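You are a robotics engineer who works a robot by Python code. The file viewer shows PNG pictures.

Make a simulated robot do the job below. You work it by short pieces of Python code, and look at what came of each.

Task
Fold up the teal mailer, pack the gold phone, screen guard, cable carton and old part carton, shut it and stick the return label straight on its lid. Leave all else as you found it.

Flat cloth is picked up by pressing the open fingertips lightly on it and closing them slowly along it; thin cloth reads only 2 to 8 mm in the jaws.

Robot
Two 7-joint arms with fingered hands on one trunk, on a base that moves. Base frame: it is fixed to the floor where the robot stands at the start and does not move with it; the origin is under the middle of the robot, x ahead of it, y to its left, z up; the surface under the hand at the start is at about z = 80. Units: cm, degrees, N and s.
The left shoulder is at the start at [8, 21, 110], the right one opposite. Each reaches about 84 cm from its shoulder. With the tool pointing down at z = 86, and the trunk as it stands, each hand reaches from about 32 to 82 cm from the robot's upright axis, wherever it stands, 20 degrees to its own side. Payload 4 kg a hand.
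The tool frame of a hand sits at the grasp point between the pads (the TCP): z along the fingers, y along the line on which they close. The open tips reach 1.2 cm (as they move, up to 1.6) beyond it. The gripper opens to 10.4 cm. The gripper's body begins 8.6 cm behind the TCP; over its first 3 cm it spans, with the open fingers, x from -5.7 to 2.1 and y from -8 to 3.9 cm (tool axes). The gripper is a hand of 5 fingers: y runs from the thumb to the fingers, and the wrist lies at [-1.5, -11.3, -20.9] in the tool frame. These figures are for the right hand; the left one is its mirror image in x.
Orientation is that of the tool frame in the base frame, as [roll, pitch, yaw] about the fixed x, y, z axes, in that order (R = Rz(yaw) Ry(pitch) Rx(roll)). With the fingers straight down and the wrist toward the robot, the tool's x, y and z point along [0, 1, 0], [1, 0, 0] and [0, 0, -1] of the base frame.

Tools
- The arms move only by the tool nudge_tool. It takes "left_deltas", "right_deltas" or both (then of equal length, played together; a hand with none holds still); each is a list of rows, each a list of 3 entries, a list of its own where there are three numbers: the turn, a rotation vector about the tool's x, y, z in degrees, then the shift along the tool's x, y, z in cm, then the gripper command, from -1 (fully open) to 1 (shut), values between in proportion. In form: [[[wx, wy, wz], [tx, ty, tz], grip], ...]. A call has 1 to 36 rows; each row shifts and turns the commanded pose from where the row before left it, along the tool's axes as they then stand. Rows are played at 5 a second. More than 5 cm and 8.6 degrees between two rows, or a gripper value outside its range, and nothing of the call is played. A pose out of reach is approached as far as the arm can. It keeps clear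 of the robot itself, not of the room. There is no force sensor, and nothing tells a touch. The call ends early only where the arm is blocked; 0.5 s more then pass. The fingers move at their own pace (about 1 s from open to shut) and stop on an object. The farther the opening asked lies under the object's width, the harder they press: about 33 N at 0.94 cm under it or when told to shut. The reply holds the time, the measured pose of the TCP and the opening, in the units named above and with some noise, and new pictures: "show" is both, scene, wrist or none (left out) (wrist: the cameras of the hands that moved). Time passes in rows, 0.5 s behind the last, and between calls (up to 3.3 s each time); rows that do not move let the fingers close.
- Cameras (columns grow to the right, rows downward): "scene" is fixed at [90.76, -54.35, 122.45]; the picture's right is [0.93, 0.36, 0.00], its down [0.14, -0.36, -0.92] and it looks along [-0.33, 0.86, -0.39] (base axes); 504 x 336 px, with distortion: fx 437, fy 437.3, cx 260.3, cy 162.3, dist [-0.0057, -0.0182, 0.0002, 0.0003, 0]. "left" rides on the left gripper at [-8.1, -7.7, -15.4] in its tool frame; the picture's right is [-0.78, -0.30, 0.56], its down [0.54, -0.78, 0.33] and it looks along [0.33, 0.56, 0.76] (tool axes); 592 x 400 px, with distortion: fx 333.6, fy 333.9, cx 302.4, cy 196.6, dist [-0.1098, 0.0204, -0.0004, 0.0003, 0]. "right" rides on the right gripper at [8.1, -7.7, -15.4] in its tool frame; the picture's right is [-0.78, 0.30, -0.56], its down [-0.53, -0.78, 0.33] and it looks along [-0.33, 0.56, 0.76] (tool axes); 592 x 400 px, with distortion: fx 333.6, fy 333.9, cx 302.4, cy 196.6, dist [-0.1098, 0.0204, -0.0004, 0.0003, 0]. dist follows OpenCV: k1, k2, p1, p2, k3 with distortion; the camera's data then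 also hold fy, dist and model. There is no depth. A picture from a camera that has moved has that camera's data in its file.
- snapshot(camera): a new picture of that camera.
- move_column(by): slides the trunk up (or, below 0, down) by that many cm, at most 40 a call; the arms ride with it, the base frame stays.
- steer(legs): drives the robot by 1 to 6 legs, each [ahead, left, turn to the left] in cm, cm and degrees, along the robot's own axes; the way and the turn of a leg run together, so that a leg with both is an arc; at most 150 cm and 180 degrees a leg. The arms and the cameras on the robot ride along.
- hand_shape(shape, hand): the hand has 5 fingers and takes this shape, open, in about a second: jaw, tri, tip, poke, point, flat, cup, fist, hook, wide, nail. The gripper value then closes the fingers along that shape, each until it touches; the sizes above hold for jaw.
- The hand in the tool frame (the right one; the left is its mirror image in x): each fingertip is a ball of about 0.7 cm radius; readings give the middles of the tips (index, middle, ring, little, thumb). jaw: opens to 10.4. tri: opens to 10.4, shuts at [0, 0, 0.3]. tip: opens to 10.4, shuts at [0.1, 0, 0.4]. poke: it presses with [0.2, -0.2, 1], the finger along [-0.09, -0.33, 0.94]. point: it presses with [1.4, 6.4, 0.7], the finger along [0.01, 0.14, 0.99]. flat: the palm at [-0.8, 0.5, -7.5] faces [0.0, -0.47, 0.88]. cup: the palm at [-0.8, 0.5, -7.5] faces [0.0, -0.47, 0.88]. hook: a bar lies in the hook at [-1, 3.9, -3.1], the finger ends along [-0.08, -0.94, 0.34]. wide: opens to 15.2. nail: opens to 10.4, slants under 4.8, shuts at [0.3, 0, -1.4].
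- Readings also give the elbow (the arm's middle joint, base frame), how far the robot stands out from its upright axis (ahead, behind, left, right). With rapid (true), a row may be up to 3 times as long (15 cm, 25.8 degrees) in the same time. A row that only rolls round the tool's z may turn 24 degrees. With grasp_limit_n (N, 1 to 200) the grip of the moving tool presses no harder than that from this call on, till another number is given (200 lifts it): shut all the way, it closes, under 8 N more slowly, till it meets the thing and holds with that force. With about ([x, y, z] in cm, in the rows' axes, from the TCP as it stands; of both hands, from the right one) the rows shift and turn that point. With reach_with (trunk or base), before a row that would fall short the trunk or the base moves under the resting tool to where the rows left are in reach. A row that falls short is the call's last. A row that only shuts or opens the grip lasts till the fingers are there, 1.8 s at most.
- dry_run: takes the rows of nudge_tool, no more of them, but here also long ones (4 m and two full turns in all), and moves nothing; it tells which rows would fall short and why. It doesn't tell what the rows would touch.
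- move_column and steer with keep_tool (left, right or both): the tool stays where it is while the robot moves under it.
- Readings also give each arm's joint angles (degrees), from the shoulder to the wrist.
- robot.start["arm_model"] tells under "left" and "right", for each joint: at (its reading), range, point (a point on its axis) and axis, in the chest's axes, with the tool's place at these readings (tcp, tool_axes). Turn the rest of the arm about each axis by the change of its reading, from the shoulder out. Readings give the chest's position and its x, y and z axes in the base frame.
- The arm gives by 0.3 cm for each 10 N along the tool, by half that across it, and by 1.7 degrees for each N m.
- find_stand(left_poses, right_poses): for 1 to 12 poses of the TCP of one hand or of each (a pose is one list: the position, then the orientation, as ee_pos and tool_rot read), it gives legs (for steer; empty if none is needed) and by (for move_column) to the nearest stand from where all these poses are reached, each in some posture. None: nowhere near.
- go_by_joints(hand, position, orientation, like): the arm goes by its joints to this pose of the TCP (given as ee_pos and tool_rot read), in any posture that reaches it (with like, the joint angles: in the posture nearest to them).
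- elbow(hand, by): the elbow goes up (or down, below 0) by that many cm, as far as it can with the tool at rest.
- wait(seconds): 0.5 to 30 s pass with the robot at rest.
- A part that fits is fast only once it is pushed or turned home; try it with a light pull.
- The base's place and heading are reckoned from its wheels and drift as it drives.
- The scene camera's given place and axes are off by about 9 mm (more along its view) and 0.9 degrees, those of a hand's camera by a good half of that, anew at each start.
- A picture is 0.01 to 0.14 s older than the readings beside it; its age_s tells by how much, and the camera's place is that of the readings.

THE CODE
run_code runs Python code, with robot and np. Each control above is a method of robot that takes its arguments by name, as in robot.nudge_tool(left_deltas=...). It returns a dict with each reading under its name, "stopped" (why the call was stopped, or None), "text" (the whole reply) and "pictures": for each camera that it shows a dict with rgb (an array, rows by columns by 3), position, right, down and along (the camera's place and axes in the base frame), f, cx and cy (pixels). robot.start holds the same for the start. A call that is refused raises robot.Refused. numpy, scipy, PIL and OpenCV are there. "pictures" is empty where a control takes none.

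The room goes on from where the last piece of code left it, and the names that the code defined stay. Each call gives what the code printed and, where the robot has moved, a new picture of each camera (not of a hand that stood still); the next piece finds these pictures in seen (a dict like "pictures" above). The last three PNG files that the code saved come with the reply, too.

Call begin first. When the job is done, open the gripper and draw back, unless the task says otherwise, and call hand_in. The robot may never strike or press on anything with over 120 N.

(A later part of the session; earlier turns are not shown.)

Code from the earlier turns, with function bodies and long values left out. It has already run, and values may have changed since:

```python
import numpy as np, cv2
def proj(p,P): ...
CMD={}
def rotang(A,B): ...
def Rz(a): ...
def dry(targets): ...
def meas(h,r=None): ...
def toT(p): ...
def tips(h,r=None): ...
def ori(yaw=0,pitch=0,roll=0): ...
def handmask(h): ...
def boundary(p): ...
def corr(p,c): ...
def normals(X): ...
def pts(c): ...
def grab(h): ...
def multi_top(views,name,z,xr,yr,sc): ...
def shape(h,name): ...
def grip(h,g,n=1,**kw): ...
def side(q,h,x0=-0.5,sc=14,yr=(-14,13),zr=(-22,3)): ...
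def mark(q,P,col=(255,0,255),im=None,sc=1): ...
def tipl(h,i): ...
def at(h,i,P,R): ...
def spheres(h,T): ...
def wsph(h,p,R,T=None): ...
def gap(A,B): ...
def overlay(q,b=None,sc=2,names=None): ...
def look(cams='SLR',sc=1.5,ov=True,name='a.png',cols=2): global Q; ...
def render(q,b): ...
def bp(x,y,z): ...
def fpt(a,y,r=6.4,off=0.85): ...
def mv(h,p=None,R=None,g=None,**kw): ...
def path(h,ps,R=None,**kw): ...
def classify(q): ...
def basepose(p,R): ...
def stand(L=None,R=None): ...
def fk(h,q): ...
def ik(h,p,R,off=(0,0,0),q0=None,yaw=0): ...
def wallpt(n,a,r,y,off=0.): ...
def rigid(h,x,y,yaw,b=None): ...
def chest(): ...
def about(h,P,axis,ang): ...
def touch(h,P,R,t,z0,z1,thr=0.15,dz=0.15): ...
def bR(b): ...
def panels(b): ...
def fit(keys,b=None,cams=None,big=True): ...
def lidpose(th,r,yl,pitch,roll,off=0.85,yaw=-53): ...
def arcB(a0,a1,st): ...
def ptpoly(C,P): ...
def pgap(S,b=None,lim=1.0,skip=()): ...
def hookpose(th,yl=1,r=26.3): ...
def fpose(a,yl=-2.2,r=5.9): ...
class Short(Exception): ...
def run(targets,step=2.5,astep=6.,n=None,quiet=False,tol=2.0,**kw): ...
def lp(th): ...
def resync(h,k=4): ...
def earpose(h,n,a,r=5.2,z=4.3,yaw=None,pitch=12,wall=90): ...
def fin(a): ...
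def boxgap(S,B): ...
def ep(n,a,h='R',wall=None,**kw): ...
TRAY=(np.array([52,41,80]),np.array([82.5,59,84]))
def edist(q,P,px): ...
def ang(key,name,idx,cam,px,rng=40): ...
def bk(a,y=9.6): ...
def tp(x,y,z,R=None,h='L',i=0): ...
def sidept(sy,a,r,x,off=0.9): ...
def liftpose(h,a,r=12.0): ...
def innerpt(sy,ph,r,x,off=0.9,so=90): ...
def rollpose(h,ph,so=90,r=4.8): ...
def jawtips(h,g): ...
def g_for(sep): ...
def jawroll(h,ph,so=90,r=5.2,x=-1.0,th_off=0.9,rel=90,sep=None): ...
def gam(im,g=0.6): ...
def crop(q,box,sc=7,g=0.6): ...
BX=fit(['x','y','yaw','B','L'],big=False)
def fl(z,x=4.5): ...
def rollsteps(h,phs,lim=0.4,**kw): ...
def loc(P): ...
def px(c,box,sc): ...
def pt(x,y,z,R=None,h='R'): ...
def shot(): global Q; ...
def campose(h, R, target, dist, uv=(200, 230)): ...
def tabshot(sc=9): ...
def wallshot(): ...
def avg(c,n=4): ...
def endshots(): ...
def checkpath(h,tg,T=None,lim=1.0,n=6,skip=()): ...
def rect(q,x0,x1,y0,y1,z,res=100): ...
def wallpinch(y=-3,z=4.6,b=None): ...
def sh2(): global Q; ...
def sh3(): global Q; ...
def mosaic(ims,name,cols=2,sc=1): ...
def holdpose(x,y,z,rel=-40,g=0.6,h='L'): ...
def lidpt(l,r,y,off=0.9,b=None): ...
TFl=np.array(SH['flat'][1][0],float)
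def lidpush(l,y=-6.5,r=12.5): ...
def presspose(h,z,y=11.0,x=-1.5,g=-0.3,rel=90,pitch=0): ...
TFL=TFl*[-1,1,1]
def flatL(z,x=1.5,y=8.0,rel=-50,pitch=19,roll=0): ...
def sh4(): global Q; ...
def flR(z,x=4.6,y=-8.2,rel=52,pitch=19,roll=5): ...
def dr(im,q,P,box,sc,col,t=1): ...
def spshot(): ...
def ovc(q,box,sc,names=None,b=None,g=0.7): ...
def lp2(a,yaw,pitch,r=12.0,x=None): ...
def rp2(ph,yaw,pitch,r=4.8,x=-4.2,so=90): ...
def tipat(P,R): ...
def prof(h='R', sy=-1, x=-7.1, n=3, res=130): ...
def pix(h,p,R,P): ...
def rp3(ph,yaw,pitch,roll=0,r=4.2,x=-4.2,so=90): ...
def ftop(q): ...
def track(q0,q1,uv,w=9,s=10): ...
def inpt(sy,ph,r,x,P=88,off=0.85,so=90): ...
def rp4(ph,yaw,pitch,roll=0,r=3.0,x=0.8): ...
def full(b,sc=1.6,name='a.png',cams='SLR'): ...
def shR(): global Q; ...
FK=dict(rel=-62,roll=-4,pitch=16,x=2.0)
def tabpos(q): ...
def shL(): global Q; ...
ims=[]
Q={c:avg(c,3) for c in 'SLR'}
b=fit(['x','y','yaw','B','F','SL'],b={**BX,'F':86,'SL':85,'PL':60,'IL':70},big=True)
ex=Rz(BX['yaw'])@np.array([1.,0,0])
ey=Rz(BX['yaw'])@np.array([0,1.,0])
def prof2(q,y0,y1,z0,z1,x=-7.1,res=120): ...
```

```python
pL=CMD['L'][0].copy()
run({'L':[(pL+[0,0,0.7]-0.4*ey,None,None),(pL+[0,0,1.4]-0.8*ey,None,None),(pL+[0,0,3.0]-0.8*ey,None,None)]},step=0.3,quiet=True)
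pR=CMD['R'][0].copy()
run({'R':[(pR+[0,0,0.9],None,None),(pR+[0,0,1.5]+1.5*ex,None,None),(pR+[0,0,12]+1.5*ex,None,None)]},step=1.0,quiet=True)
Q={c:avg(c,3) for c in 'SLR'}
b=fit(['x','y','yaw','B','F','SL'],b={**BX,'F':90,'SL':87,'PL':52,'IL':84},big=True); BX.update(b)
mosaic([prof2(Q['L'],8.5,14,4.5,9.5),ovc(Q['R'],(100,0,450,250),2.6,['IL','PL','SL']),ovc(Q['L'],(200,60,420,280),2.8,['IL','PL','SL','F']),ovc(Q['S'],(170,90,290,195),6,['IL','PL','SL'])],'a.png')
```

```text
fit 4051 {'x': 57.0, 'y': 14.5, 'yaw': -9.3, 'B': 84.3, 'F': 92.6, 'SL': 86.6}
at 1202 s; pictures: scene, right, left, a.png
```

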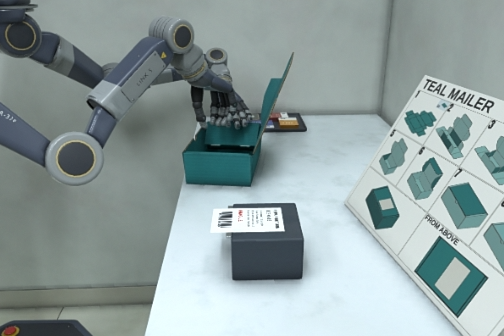

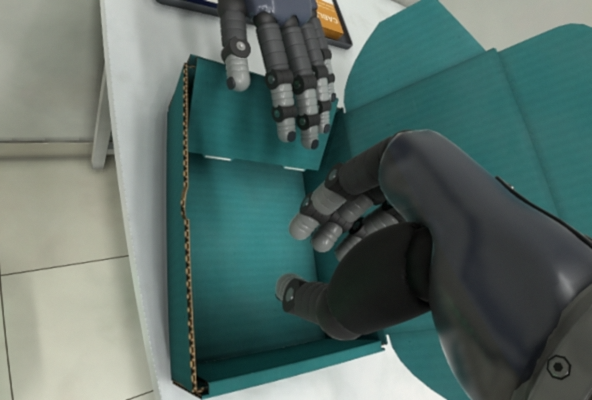

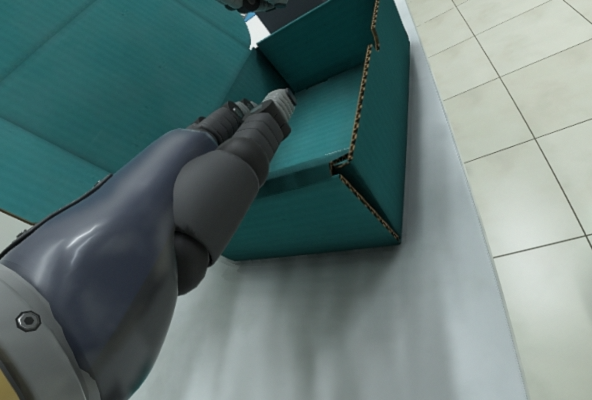

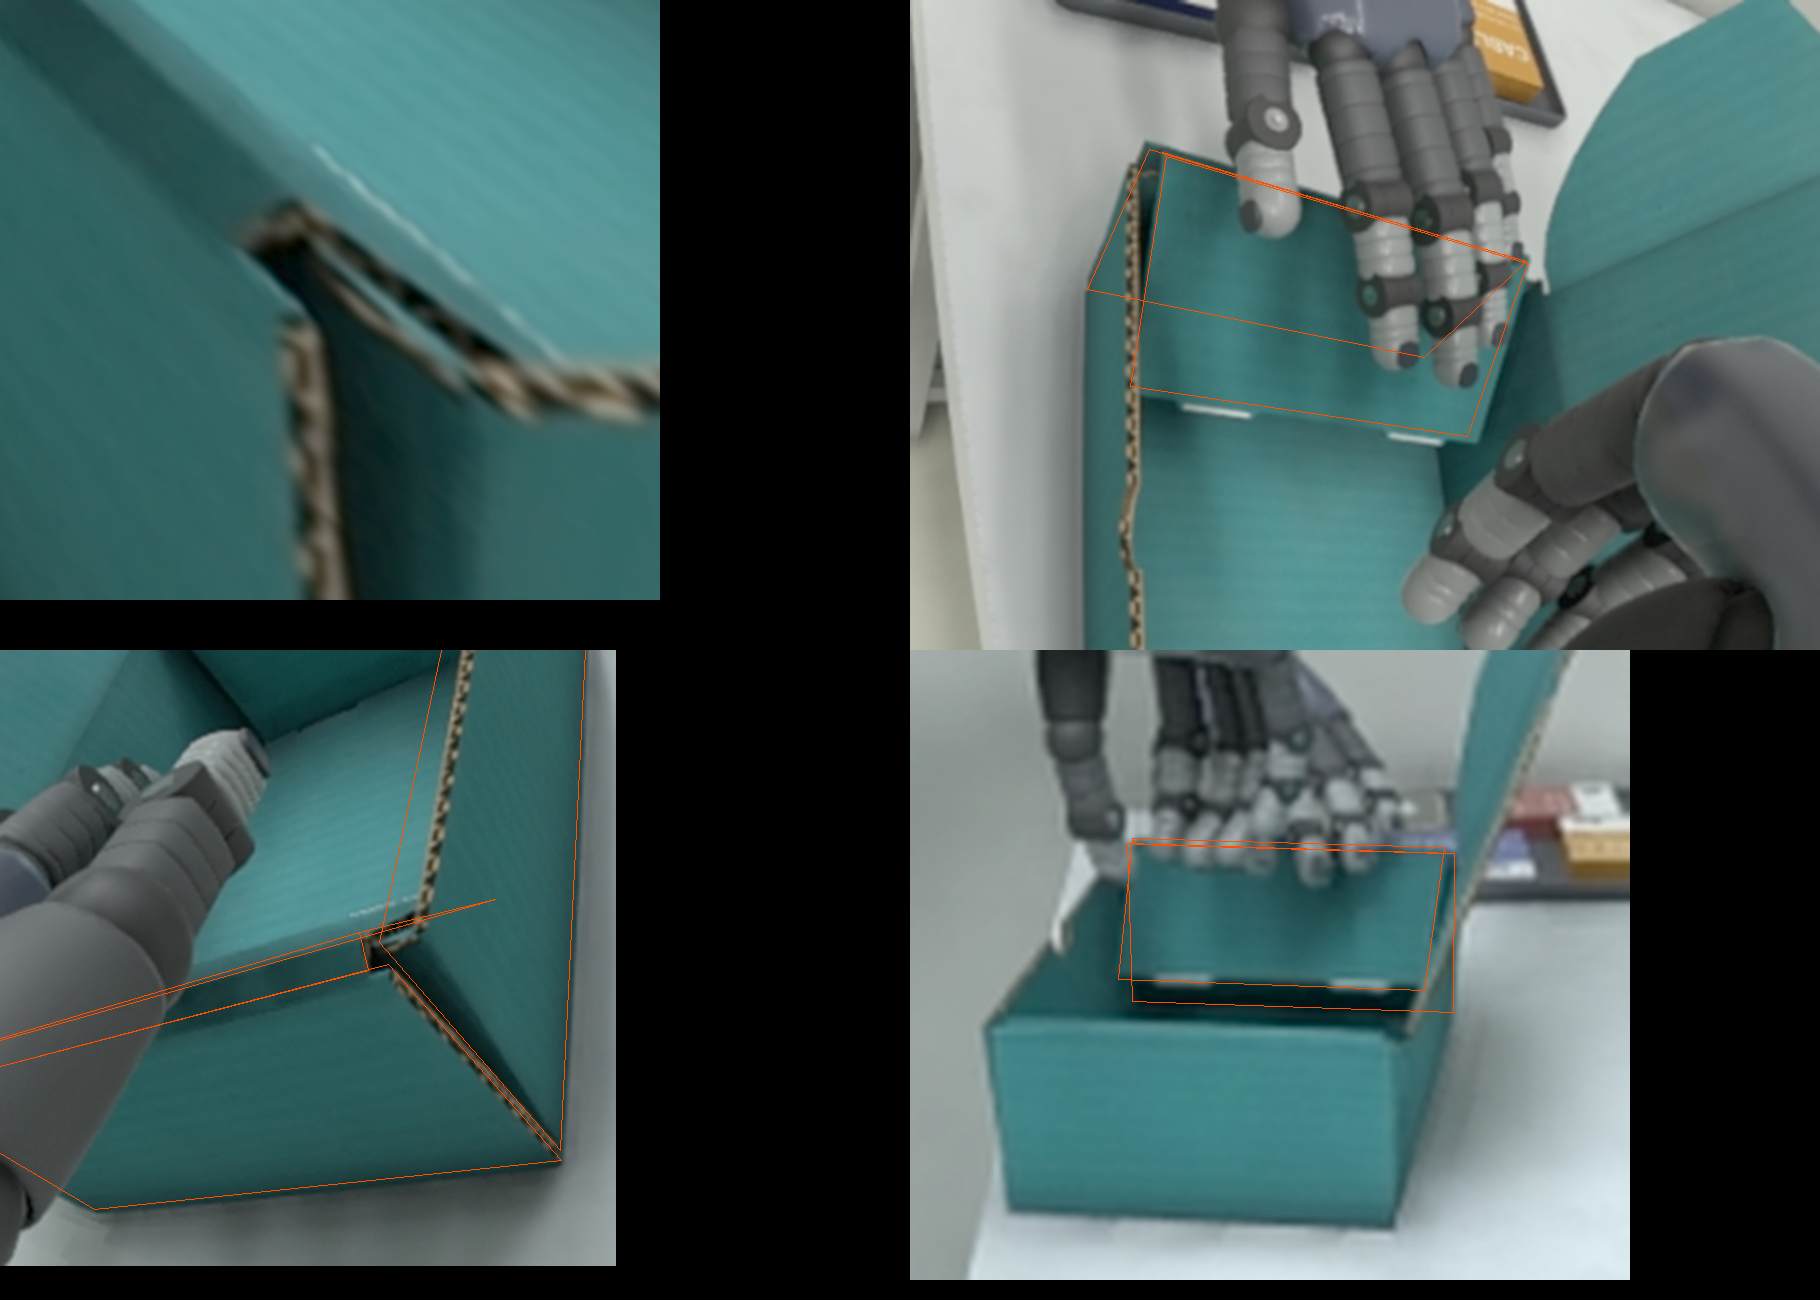

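```python
BX.update(F=87,SL=85.5,PL=55,IL=79)
ex=Rz(BX['yaw'])@np.array([1.,0,0]); ey=Rz(BX['yaw'])@np.array([0,1.,0])
print(TFl)
def flR2(x,y,z,rel,pitch,roll=0):
    R=ori(BX['yaw']+rel,pitch,roll); return (bp(x,y,z)-R@TFl[1],R,1.0)
res=[]
for rel in (70,80,90):
  for pitch in (-10,-5,0,5,10):
    for roll in (-10,0,10):
      for x in (0,1,2,3):
        p,R,g=flR2(x,7.4,1.5,rel,pitch,roll); S=wsph('R',p,R,TFl)
        g1=pgap(S,lim=5,skip=('base',)); m=min(v[0] for v in g1.values()); k=min(g1,key=lambda k:g1[k][0])
        res.append((m,k,g1[k][1],rel,pitch,roll,x,round((S[:,2]-S[:,3]).min()-80.3,1)))
res.sort(reverse=True)
for r_ in res[:14]: print(r_)
```

```text
[[ 1.23  9.68 -2.5 ]
 [-1.1  10.59 -2.02]
 [-3.34  9.69 -2.37]
 [-5.59  7.58 -3.69]
 [ 4.02  5.71 -4.58]]
(-0.3, 'IL', 'ix4', 70, -5, -10, 3, np.float64(0.6))
(-0.3, 'IL', 'ix4', 70, -5, -10, 2, np.float64(0.6))
(-0.3, 'IL', 'ix4', 70, -5, -10, 1, np.float64(0.6))
(-0.3, 'IL', 'ix3', 70, 5, -10, 3, np.float64(0.6))
(-0.3, 'IL', 'ix3', 70, 5, -10, 2, np.float64(0.6))
(-0.3, 'IL', 'ix3', 70, 0, -10, 3, np.float64(0.6))
(-0.3, 'IL', 'ix3', 70, 0, -10, 2, np.float64(0.6))
(-0.3, 'F', 'tb1', 70, 0, -10, 1, np.float64(0.6))
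(-0.4, 'IL', 'rg4', 70, -10, -10, 3, np.float64(0.6))
(-0.4, 'IL', 'rg4', 70, -10, -10, 2, np.float64(0.6))
(-0.4, 'IL', 'rg4', 70, -10, -10, 1, np.float64(0.6))
(-0.4, 'IL', 'ix4', 90, 10, 0, 2, np.float64(0.6))
(-0.4, 'IL', 'ix4', 90, 10, 0, 1, np.float64(0.6))
(-0.4, 'IL', 'ix4', 90, 10, 0, 0, np.float64(0.6))
at 1202 s; pictures: none, as the robot has not moved
```

```python
res=[]
for rel in (70,80,90):
  for pitch in (-5,0,5,10):
    for roll in (-8,0,8):
      for x in (0.5,1.5,2.5):
        ms=[]
        for y,z in((7.0,1.25),(4.0,2.2)):
            p,R,g=flR2(x,y,z,rel,pitch,roll); S=wsph('R',p,R,TFl)
            g1=pgap(S,lim=5,skip=('base','IL')); k=min(g1,key=lambda k:g1[k][0]); ms.append((g1[k][0],k,g1[k][1]))
        p,R,g=flR2(x,7,1.25,rel,pitch,roll)
        res.append((min(ms),rel,pitch,roll,x,loc(p+TFl@R.T)[:,2].tolist()))
res.sort(reverse=True)
for r_ in res[:16]: print(r_)
```

```text
((1.6, 'PR', 'tb1'), 70, -5, 8, 1.5, [2.13, 1.25, 1.36, 2.54, 4.91])
((1.5, 'B', 'lt5'), 70, -5, -8, 2.5, [1.48, 1.25, 1.98, 3.78, 3.49])
((1.4, 'F', 'th3'), 70, -5, 0, 1.5, [1.81, 1.25, 1.68, 3.18, 4.23])
((1.2, 'B', 'lt5'), 70, -5, 0, 2.5, [1.81, 1.25, 1.68, 3.18, 4.23])
((1.0, 'PR', 'tb1'), 80, -5, 8, 1.5, [2.13, 1.25, 1.36, 2.54, 4.91])
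((1.0, 'PR', 'tb1'), 80, -5, 8, 0.5, [2.13, 1.25, 1.36, 2.54, 4.91])
((1.0, 'PR', 'tb1'), 80, -5, 0, 1.5, [1.81, 1.25, 1.68, 3.18, 4.23])
((1.0, 'PR', 'tb1'), 70, 0, -8, 2.5, [1.4, 1.25, 1.91, 3.53, 3.07])
((1.0, 'F', 'th3'), 80, -5, 0, 0.5, [1.81, 1.25, 1.68, 3.18, 4.23])
((0.9, 'PR', 'tb1'), 80, -5, -8, 1.5, [1.48, 1.25, 1.98, 3.78, 3.49])
((0.9, 'F', 'th3'), 70, -5, 8, 0.5, [2.13, 1.25, 1.36, 2.54, 4.91])
((0.9, 'B', 'lt5'), 70, -5, 8, 2.5, [2.13, 1.25, 1.36, 2.54, 4.91])
((0.8, 'PR', 'tb1'), 90, -5, 8, 0.5, [2.13, 1.25, 1.36, 2.54, 4.91])
((0.8, 'PR', 'tb1'), 70, 0, 0, 2.5, [1.73, 1.25, 1.6, 2.92, 3.81])
((0.8, 'PR', 'tb1'), 70, 0, 0, 1.5, [1.73, 1.25, 1.6, 2.92, 3.81])
((0.8, 'B', 'lt5'), 80, -5, -8, 2.5, [1.48, 1.25, 1.98, 3.78, 3.49])
at 1202 s; pictures: none, as the robot has not moved
```

```python
for rel,pitch,roll,x,y in((-62,26,-4,2.0,7.0),(-62,26,-10,2.0,7.0),(-62,26,-15,2.0,7.0),(-70,26,-8,1.5,7.8),(-55,26,-10,2.5,7.3)):
    p,R,g=flatL(8.6,x=x,y=y,rel=rel,pitch=pitch,roll=roll); S=wsph('L',p,R)
    print(rel,pitch,roll,loc(p+TFL@R.T).tolist(),pgap(S,lim=1.5),ik('L',p,R),boxgap(S,TRAY),round(S[:,2].min()-80,1))
shape('R','flat'); grip('R',1.0,n=2)
tg=[flR2(1.5,2.0,11,75,-5),flR2(1.5,3.0,3.8,75,-5),flR2(1.5,7.0,1.25,75,-5)]
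checkpath('R',tg); print(dry({'R':tg}))
```

```text
-62 26 -4 [[-0.54, 6.89, 8.78], [2.0, 7.0, 8.6], [3.58, 8.85, 8.38], [4.51, 12.07, 8.5], [-5.01, 9.69, 9.08]] {'FL': (0.8, 'th2'), 'BL': (0.7, 'lt5'), 'SL': (0.1, 'lt5'), 'PL': (-0.2, 'lt5'), 'IL': (-0.2, 'lt5')} (0.0, [44, 58, -39, 39, 96, -94, -89], [24.0, 39.0, 95.0], [53.0, 48.0, 96.0]) (4.8, 'fl1') 8.3
-62 26 -10 [[-0.52, 7.02, 8.99], [2.0, 7.0, 8.6], [3.63, 8.76, 8.17], [4.71, 11.94, 8.06], [-4.82, 10.03, 9.53]] {'FL': (1.3, 'th2'), 'BL': (0.3, 'lt5'), 'SL': (-0.3, 'lt5'), 'PL': (-0.6, 'lt5'), 'IL': (-0.6, 'lt5')} (0.0, [40, 63, -39, 28, 97, -99, -90], [26.0, 38.0, 97.0], [55.0, 49.0, 96.0]) (4.6, 'fl1') 8.2
-62 26 -15 [[-0.48, 7.14, 9.16], [2.0, 7.0, 8.6], [3.66, 8.68, 7.99], [4.85, 11.8, 7.69], [-4.62, 10.33, 9.87]] {'BL': (-0.1, 'lt5'), 'SL': (-0.4, 'lt5'), 'PL': (-0.7, 'lt5'), 'IL': (-0.6, 'lt5')} (0.0, [35, 67, -38, 17, 97, -103, -92], [29.0, 38.0, 99.0], [56.0, 49.0, 95.0]) (4.4, 'fl1') 7.8
-70 26 -8 [[-1.01, 8.13, 8.92], [1.5, 7.8, 8.6], [3.35, 9.35, 8.24], [4.82, 12.37, 8.21], [-4.92, 11.65, 9.38]] {'FL': (1.2, 'th3'), 'BL': (0.7, 'lt5'), 'SL': (-0.2, 'lt5'), 'PL': (-0.3, 'lt5'), 'IL': (-0.2, 'lt5')} (0.56, [34, 70, -39, 12, 96, -104, -102], [30.0, 37.0, 100.0], [57.0, 50.0, 96.0]) (4.5, 'tb1') 8.3
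-55 26 -10 [[-0.0, 7.02, 8.99], [2.5, 7.3, 8.6], [3.9, 9.25, 8.17], [4.59, 12.53, 8.06], [-4.64, 9.48, 9.53]] {'FL': (1.1, 'th2'), 'BL': (0.7, 'lt5'), 'SL': (-0.3, 'lt5'), 'PL': (-0.3, 'lt5'), 'IL': (-0.1, 'lt5')} (0.0, [45, 56, -39, 42, 96, -93, -81], [23.0, 39.0, 94.0], [52.0, 48.0, 96.0]) (4.6, 'fl1') 8.2
{} minz 89.9 disp 24.3 tray 24.5 other 2.9 (0.0, [-11, 60, -24, 67, 39, -93, -25], [32.0, -17.0, 94.0], [51.0, -2.0, 112.0])
{} minz 82.7 disp 21.1 tray 23.0 other 2.2 (0.0, [-11, 53, -26, 64, 37, -84, -28], [29.0, -18.0, 92.0], [51.0, -1.0, 105.0])
{'IL': (-0.9, 'ix4'), 'base': (-0.1, 'md5')} minz 80.2 disp 21.3 tray 19.1 other 1.0 (0.0, [-16, 55, -26, 55, 36, -77, -28], [30.0, -15.0, 92.0], [52.0, 3.0, 102.0])
every row is in reach
right fingertips at the last pose, as now bent (base frame): [[43.3, 42.9, 81.9], [45.6, 43.5, 80.8], [47.8, 43.1, 81.8], [50.0, 41.0, 83.2], [40.5, 39.1, 84.4]]
at 1213 s; pictures: scene, right
```

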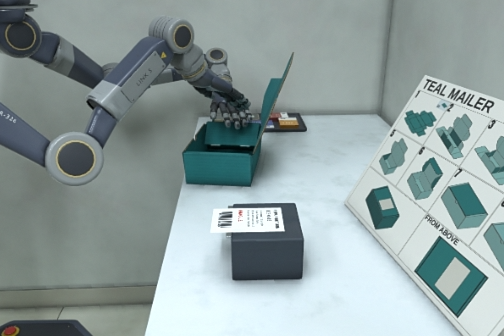

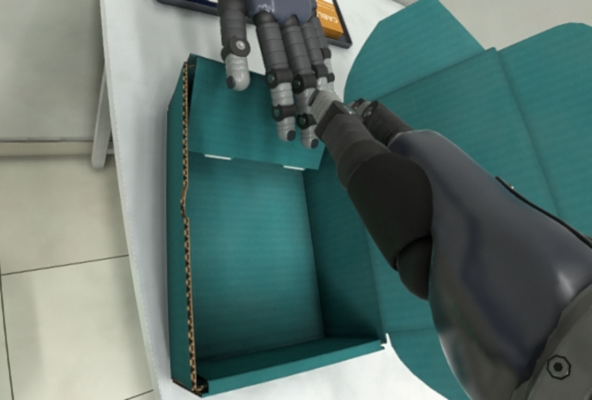

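```python
FK=dict(rel=-60,roll=-3,pitch=25,x=2.2)
run({'L':[flatL(10.0,y=6.6,**FK)]},step=1.5,quiet=True)
run({'R':tg[:2]},step=1.5,quiet=True)
Q={c:avg(c,2) for c in 'SLR'}; ims=[crop(Q['R'],(150,0,450,230),2.6),crop(Q['L'],(200,0,450,230),2.6)]
run({'R':[flR2(1.5,5.2,1.9,75,-5),flR2(1.5,7.0,1.3,75,-5)]},step=0.6)
Q={c:avg(c,2) for c in 'SLR'}; ims+=[crop(Q['R'],(150,0,450,230),2.6),crop(Q['L'],(200,0,450,230),2.6)]
print(loc(tips('R')))
mosaic(ims,'a.png')
```

```text
R pos [54.21 11.75 80.28] err [-0.02 -0.07 -0.08] aerr 0.2 open 9.61 j [-15, 54, -27, 56, 37, -76, -27] elb [ 28. -16.  93.]
[[-0.85  6.59  1.82]
 [ 1.46  6.52  0.77]
 [ 3.43  5.58  1.67]
 [ 4.93  2.96  3.08]
 [-4.6   3.63  4.35]]
at 1218 s; pictures: scene, right, left, a.png
```

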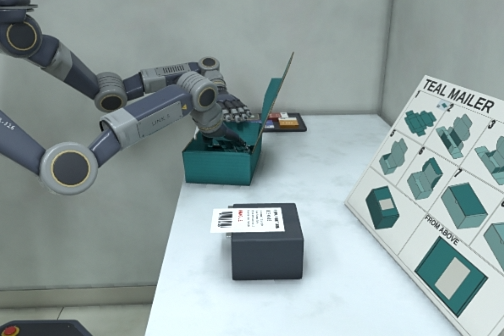

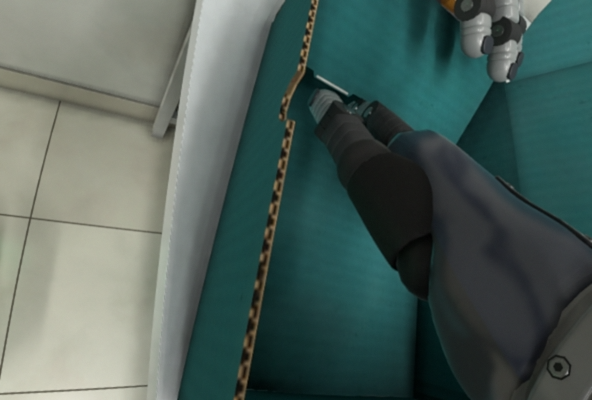

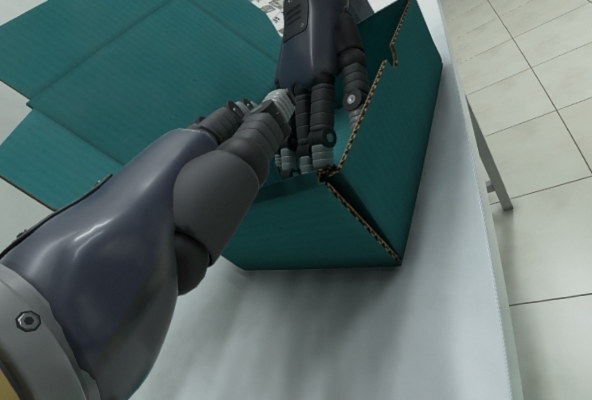

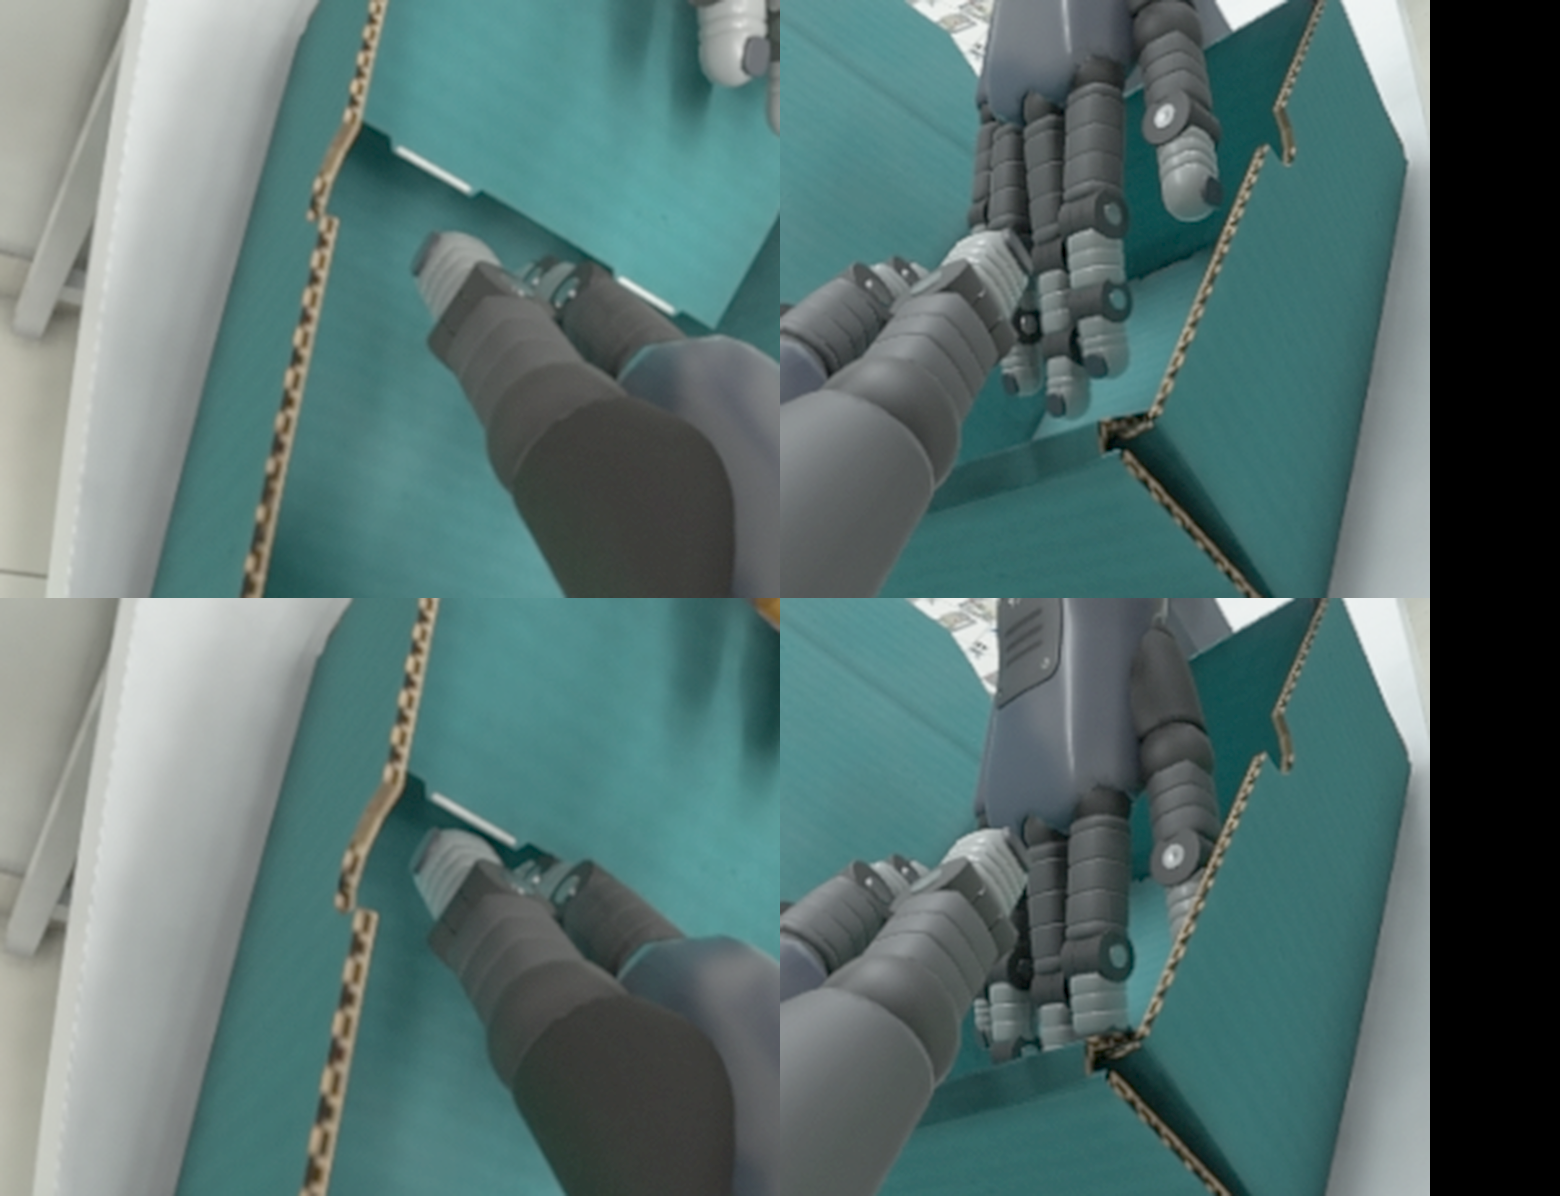

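```python
ims=[]
def shP():
    global Q
    Q={c:avg(c,2) for c in 'LR'}
    ims.extend([prof2(Q['L'],8.5,14,5.5,9.5,res=90),crop(Q['R'],(250,0,550,220),1.65)])
    print('L',np.round((meas('L')[0]-CMD['L'][0])@Rz(BX['yaw']),2),'aerr %.1f'%rotang(meas('L')[1],CMD['L'][1]),'R',np.round((meas('R')[0]-CMD['R'][0])@Rz(BX['yaw']),2),loc(tips('L'))[:,2].tolist(),loc(tips('R'))[:2,1:].tolist())
mv('L',*flatL(8.3,y=6.6,**FK),step=0.3,quiet=True); shP()
for y,z in((6.8,2.6),(6.5,3.8),(6.2,4.7)):
    mv('R',*flR2(1.5,y,z,75,-5),step=0.4,quiet=True); shP()
mosaic(ims,'a.png',cols=4)
```

```text
L [-0.01  0.02  0.05] aerr 0.2 R [-0.02 -0.07 -0.09] [8.35, 8.42, 8.13, 8.39, 8.99] [[6.59, 1.83], [6.61, 0.87]]
L [-0.01  0.01  0.02] aerr 0.2 R [ 0.02 -0.09 -0.17] [8.32, 8.39, 8.1, 8.28, 8.96] [[6.44, 3.05], [6.39, 2.07]]
L [-0.01  0.01  0.02] aerr 0.1 R [ 0.07 -0.14 -0.16] [8.31, 8.37, 8.08, 8.26, 8.96] [[6.02, 4.21], [6.04, 3.29]]
L [-0.01  0.01  0.01] aerr 0.1 R [ 0.08 -0.21 -0.23] [8.3, 8.36, 8.07, 8.25, 8.95] [[5.69, 4.96], [5.68, 4.11]]
at 1223 s; pictures: scene, right, left, a.png
```

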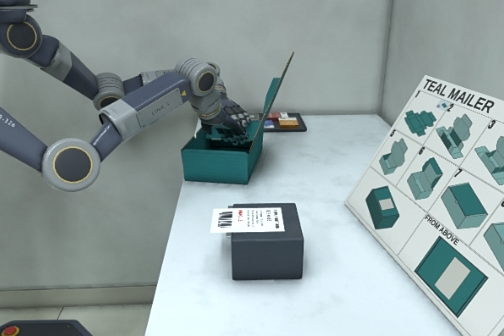

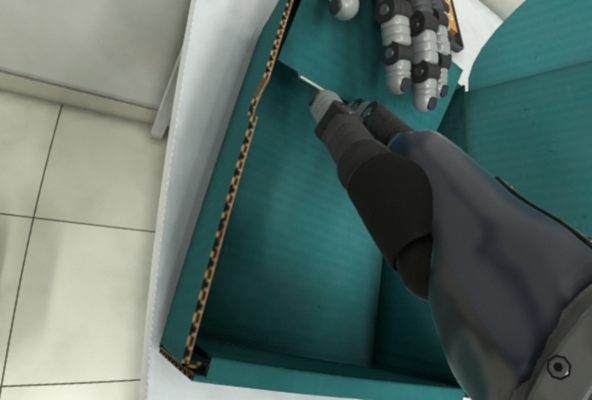

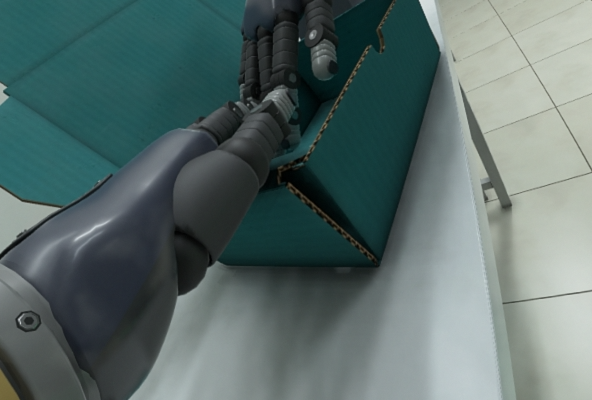

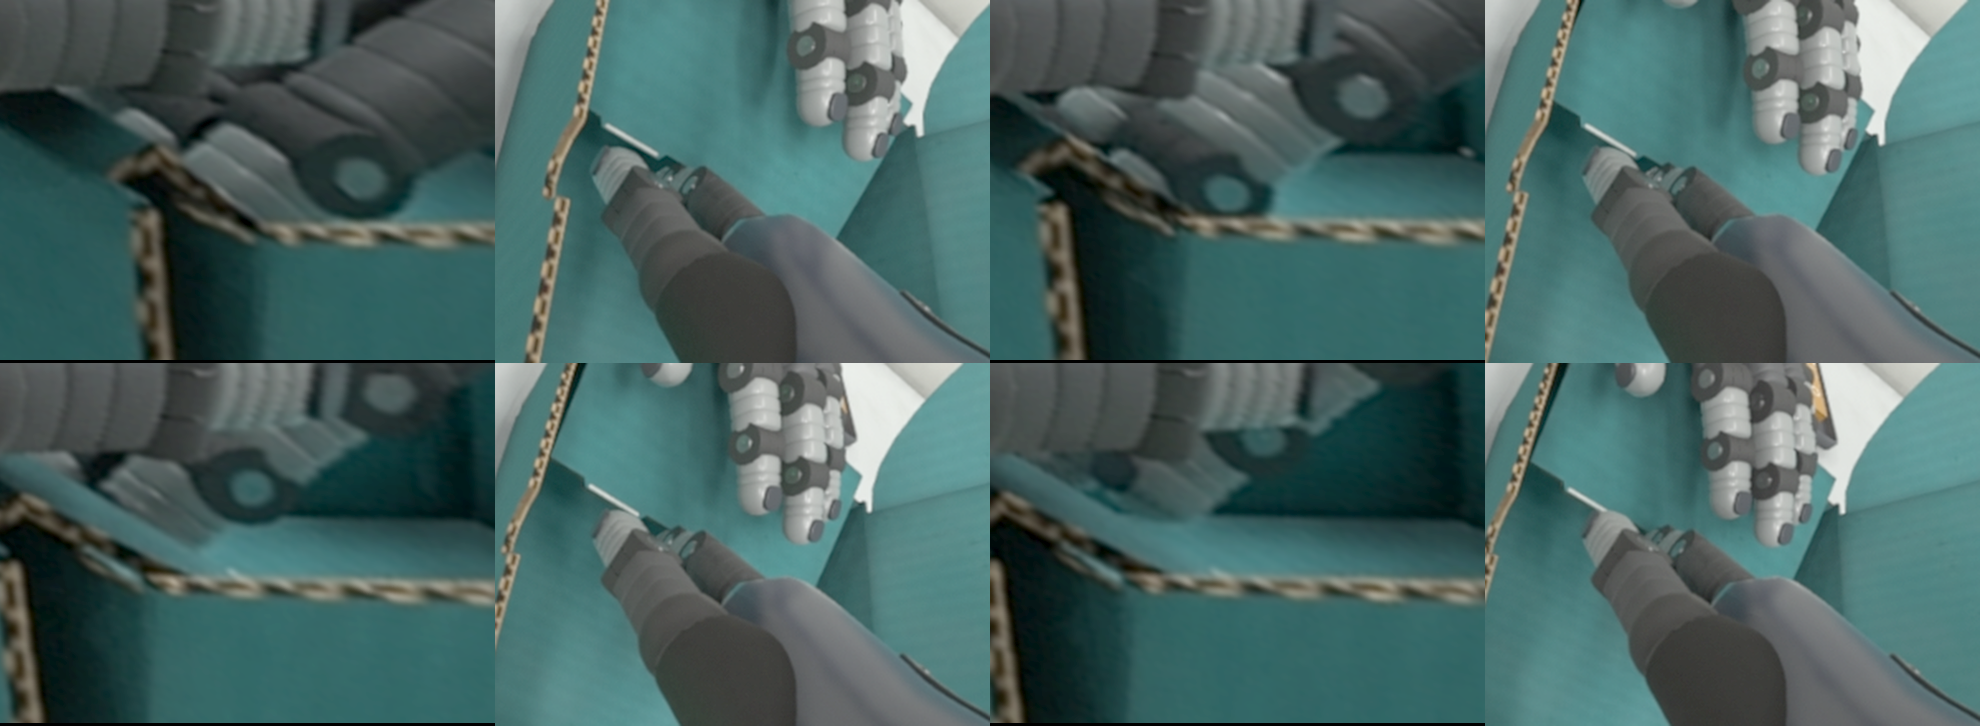

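```python
Q={c:avg(c,2) for c in 'SLR'}
b=fit(['x','y','yaw','z','roll','SL'],b={**BX,'y':BX['y']+1.3,'IL':68},big=True)
full(b)
```

```text
fit 5507 {'x': 56.9, 'y': 15.3, 'yaw': -11.5, 'z': 0.1, 'roll': -0.1, 'SL': 82.2}
at 1223 s; pictures: a.png
```

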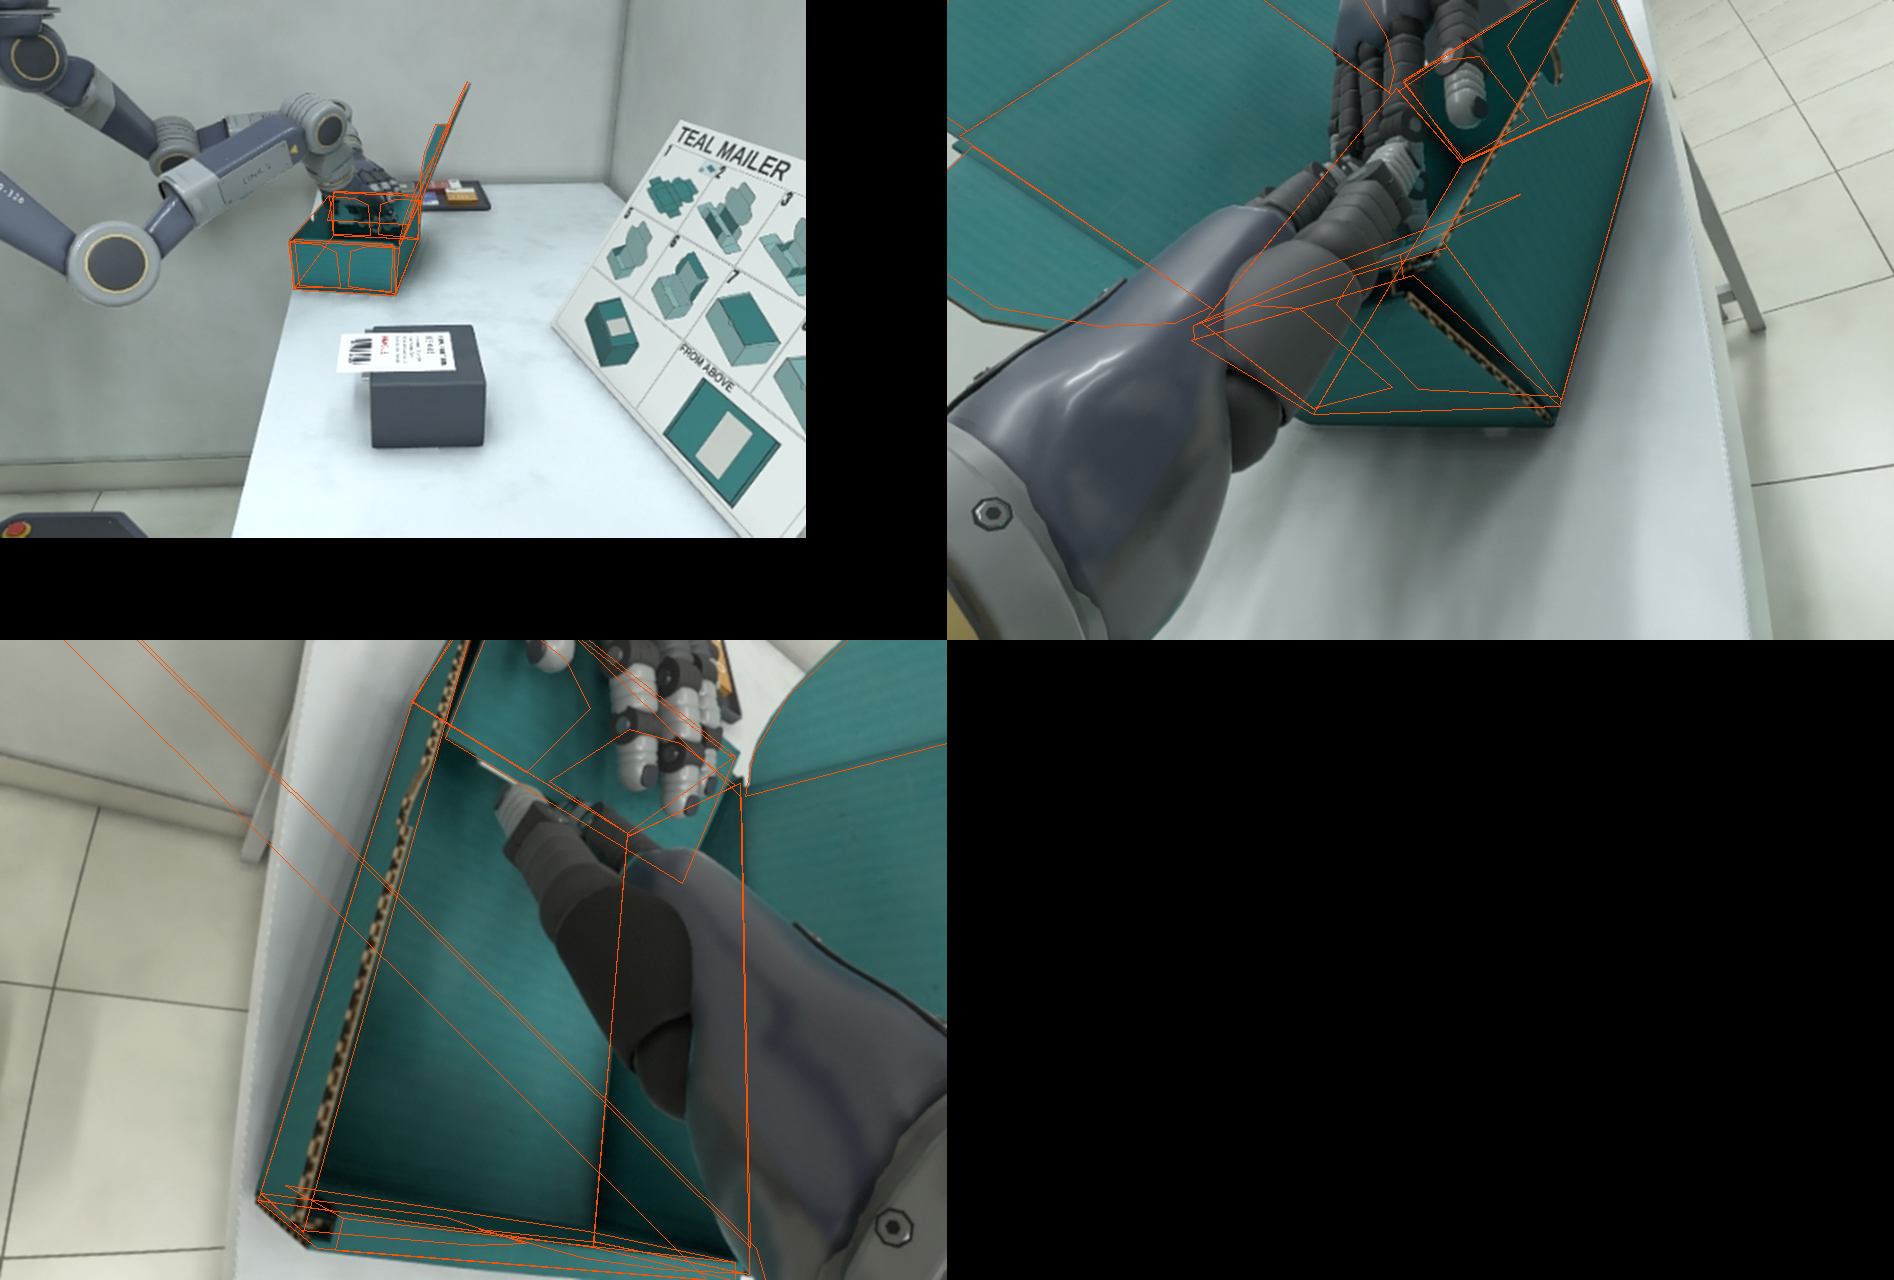

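```python
mv('R',*flR2(1.5,6.6,2.0,75,-5),step=0.4,quiet=True)
Q={c:avg(c,2) for c in 'SLR'}
b=fit(['x','y','yaw','SL','F'],b={**BX,'y':15.5,'yaw':-11,'SL':83,'IL':76},big=True); print(b['x'],b['y'],b['yaw'])
full(b)
```

```text
fit 4106 {'x': 57.0, 'y': 15.9, 'yaw': -12.2, 'SL': 86.0, 'F': 89.3}
56.98225230158759 15.852174955023308 -12.238219107816224
at 1225 s; pictures: scene, right, a.png
```

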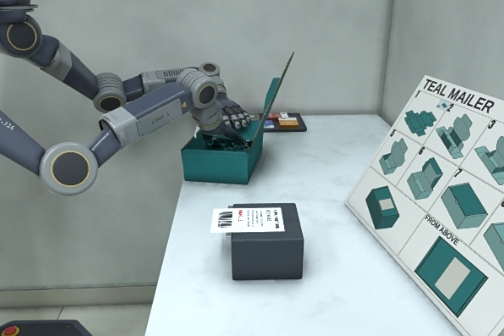

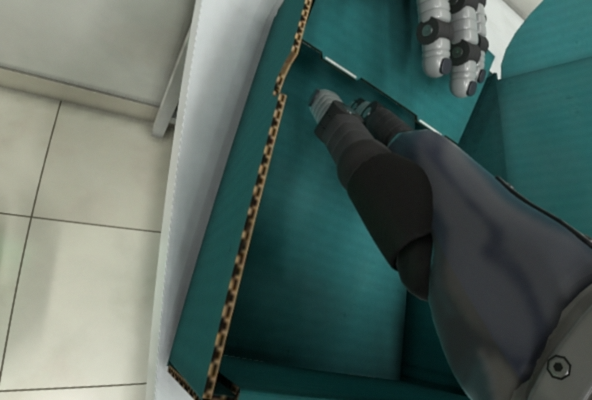

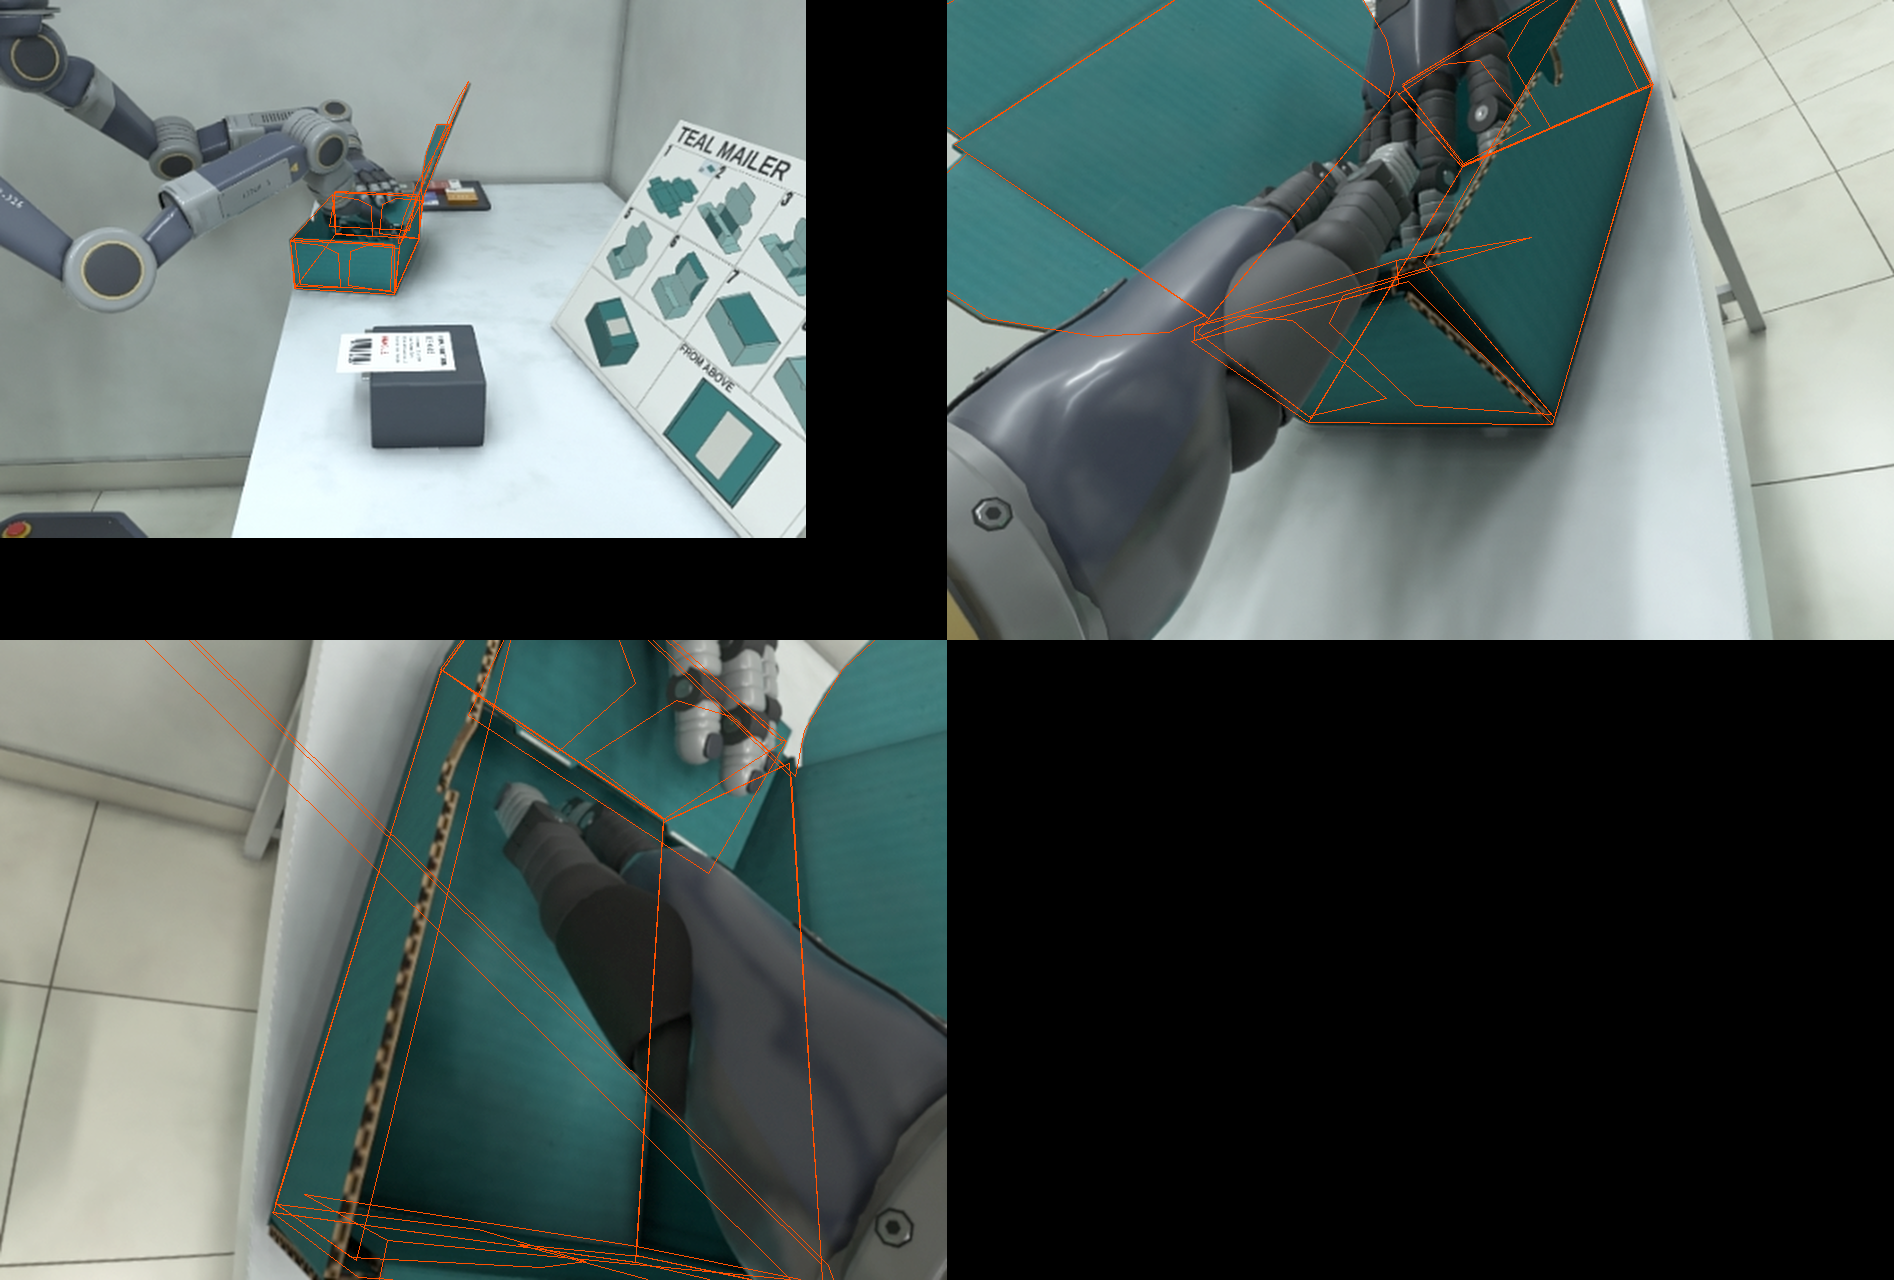

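```python
BX.update(b); BX.update(F=85,SL=84.5)
ex=Rz(BX['yaw'])@np.array([1.,0,0]); ey=Rz(BX['yaw'])@np.array([0,1.,0])
print(loc(tips('R')))
run({'R':[flR2(1.9,5.6,1.9,75,-5)]},step=0.5,quiet=True)
run({'L':[flatL(9.0,y=7.0,**FK)]},step=0.6,quiet=True)
for z in (8.2,7.9,7.6,7.3):
    mv('L',*flatL(z,y=7.0,**FK),step=0.3,quiet=True); e=(meas('L')[0]-CMD['L'][0])@Rz(BX['yaw']); print(z,np.round(e,2),'aerr %.1f'%rotang(meas('L')[1],CMD['L'][1]),loc(tips('L'))[:,2].tolist())
    if e[2]>0.3: break
run({'R':[flR2(1.9,7.2,1.6,75,-5)]},step=0.5,quiet=True)
ims=[]; shP(); ims+=[Q['L']['rgb'],Q['R']['rgb']]
mosaic(ims,'a.png')
```

```text
[[-0.84  4.78  2.29]
 [ 1.44  4.88  1.45]
 [ 3.56  3.95  2.26]
 [ 5.18  1.42  3.67]
 [-4.38  1.61  4.93]]
8.2 [-0.1   0.06  0.01] aerr 0.4 [8.24, 8.31, 8.03, 8.5, 8.85]
7.9 [0.07 0.07 0.17] aerr 0.7 [8.13, 8.22, 7.93, 8.28, 8.69]
7.6 [0.14 0.23 0.51] aerr 1.2 [8.23, 8.32, 8.03, 8.2, 8.81]
L [0.   0.17 0.34] aerr 0.5 R [ 0.22 -0.24 -0.12] [8.0, 8.06, 7.77, 8.41, 8.57] [[6.42, 1.69], [6.65, 1.09]]
at 1230 s; pictures: scene, right, left, a.png
```

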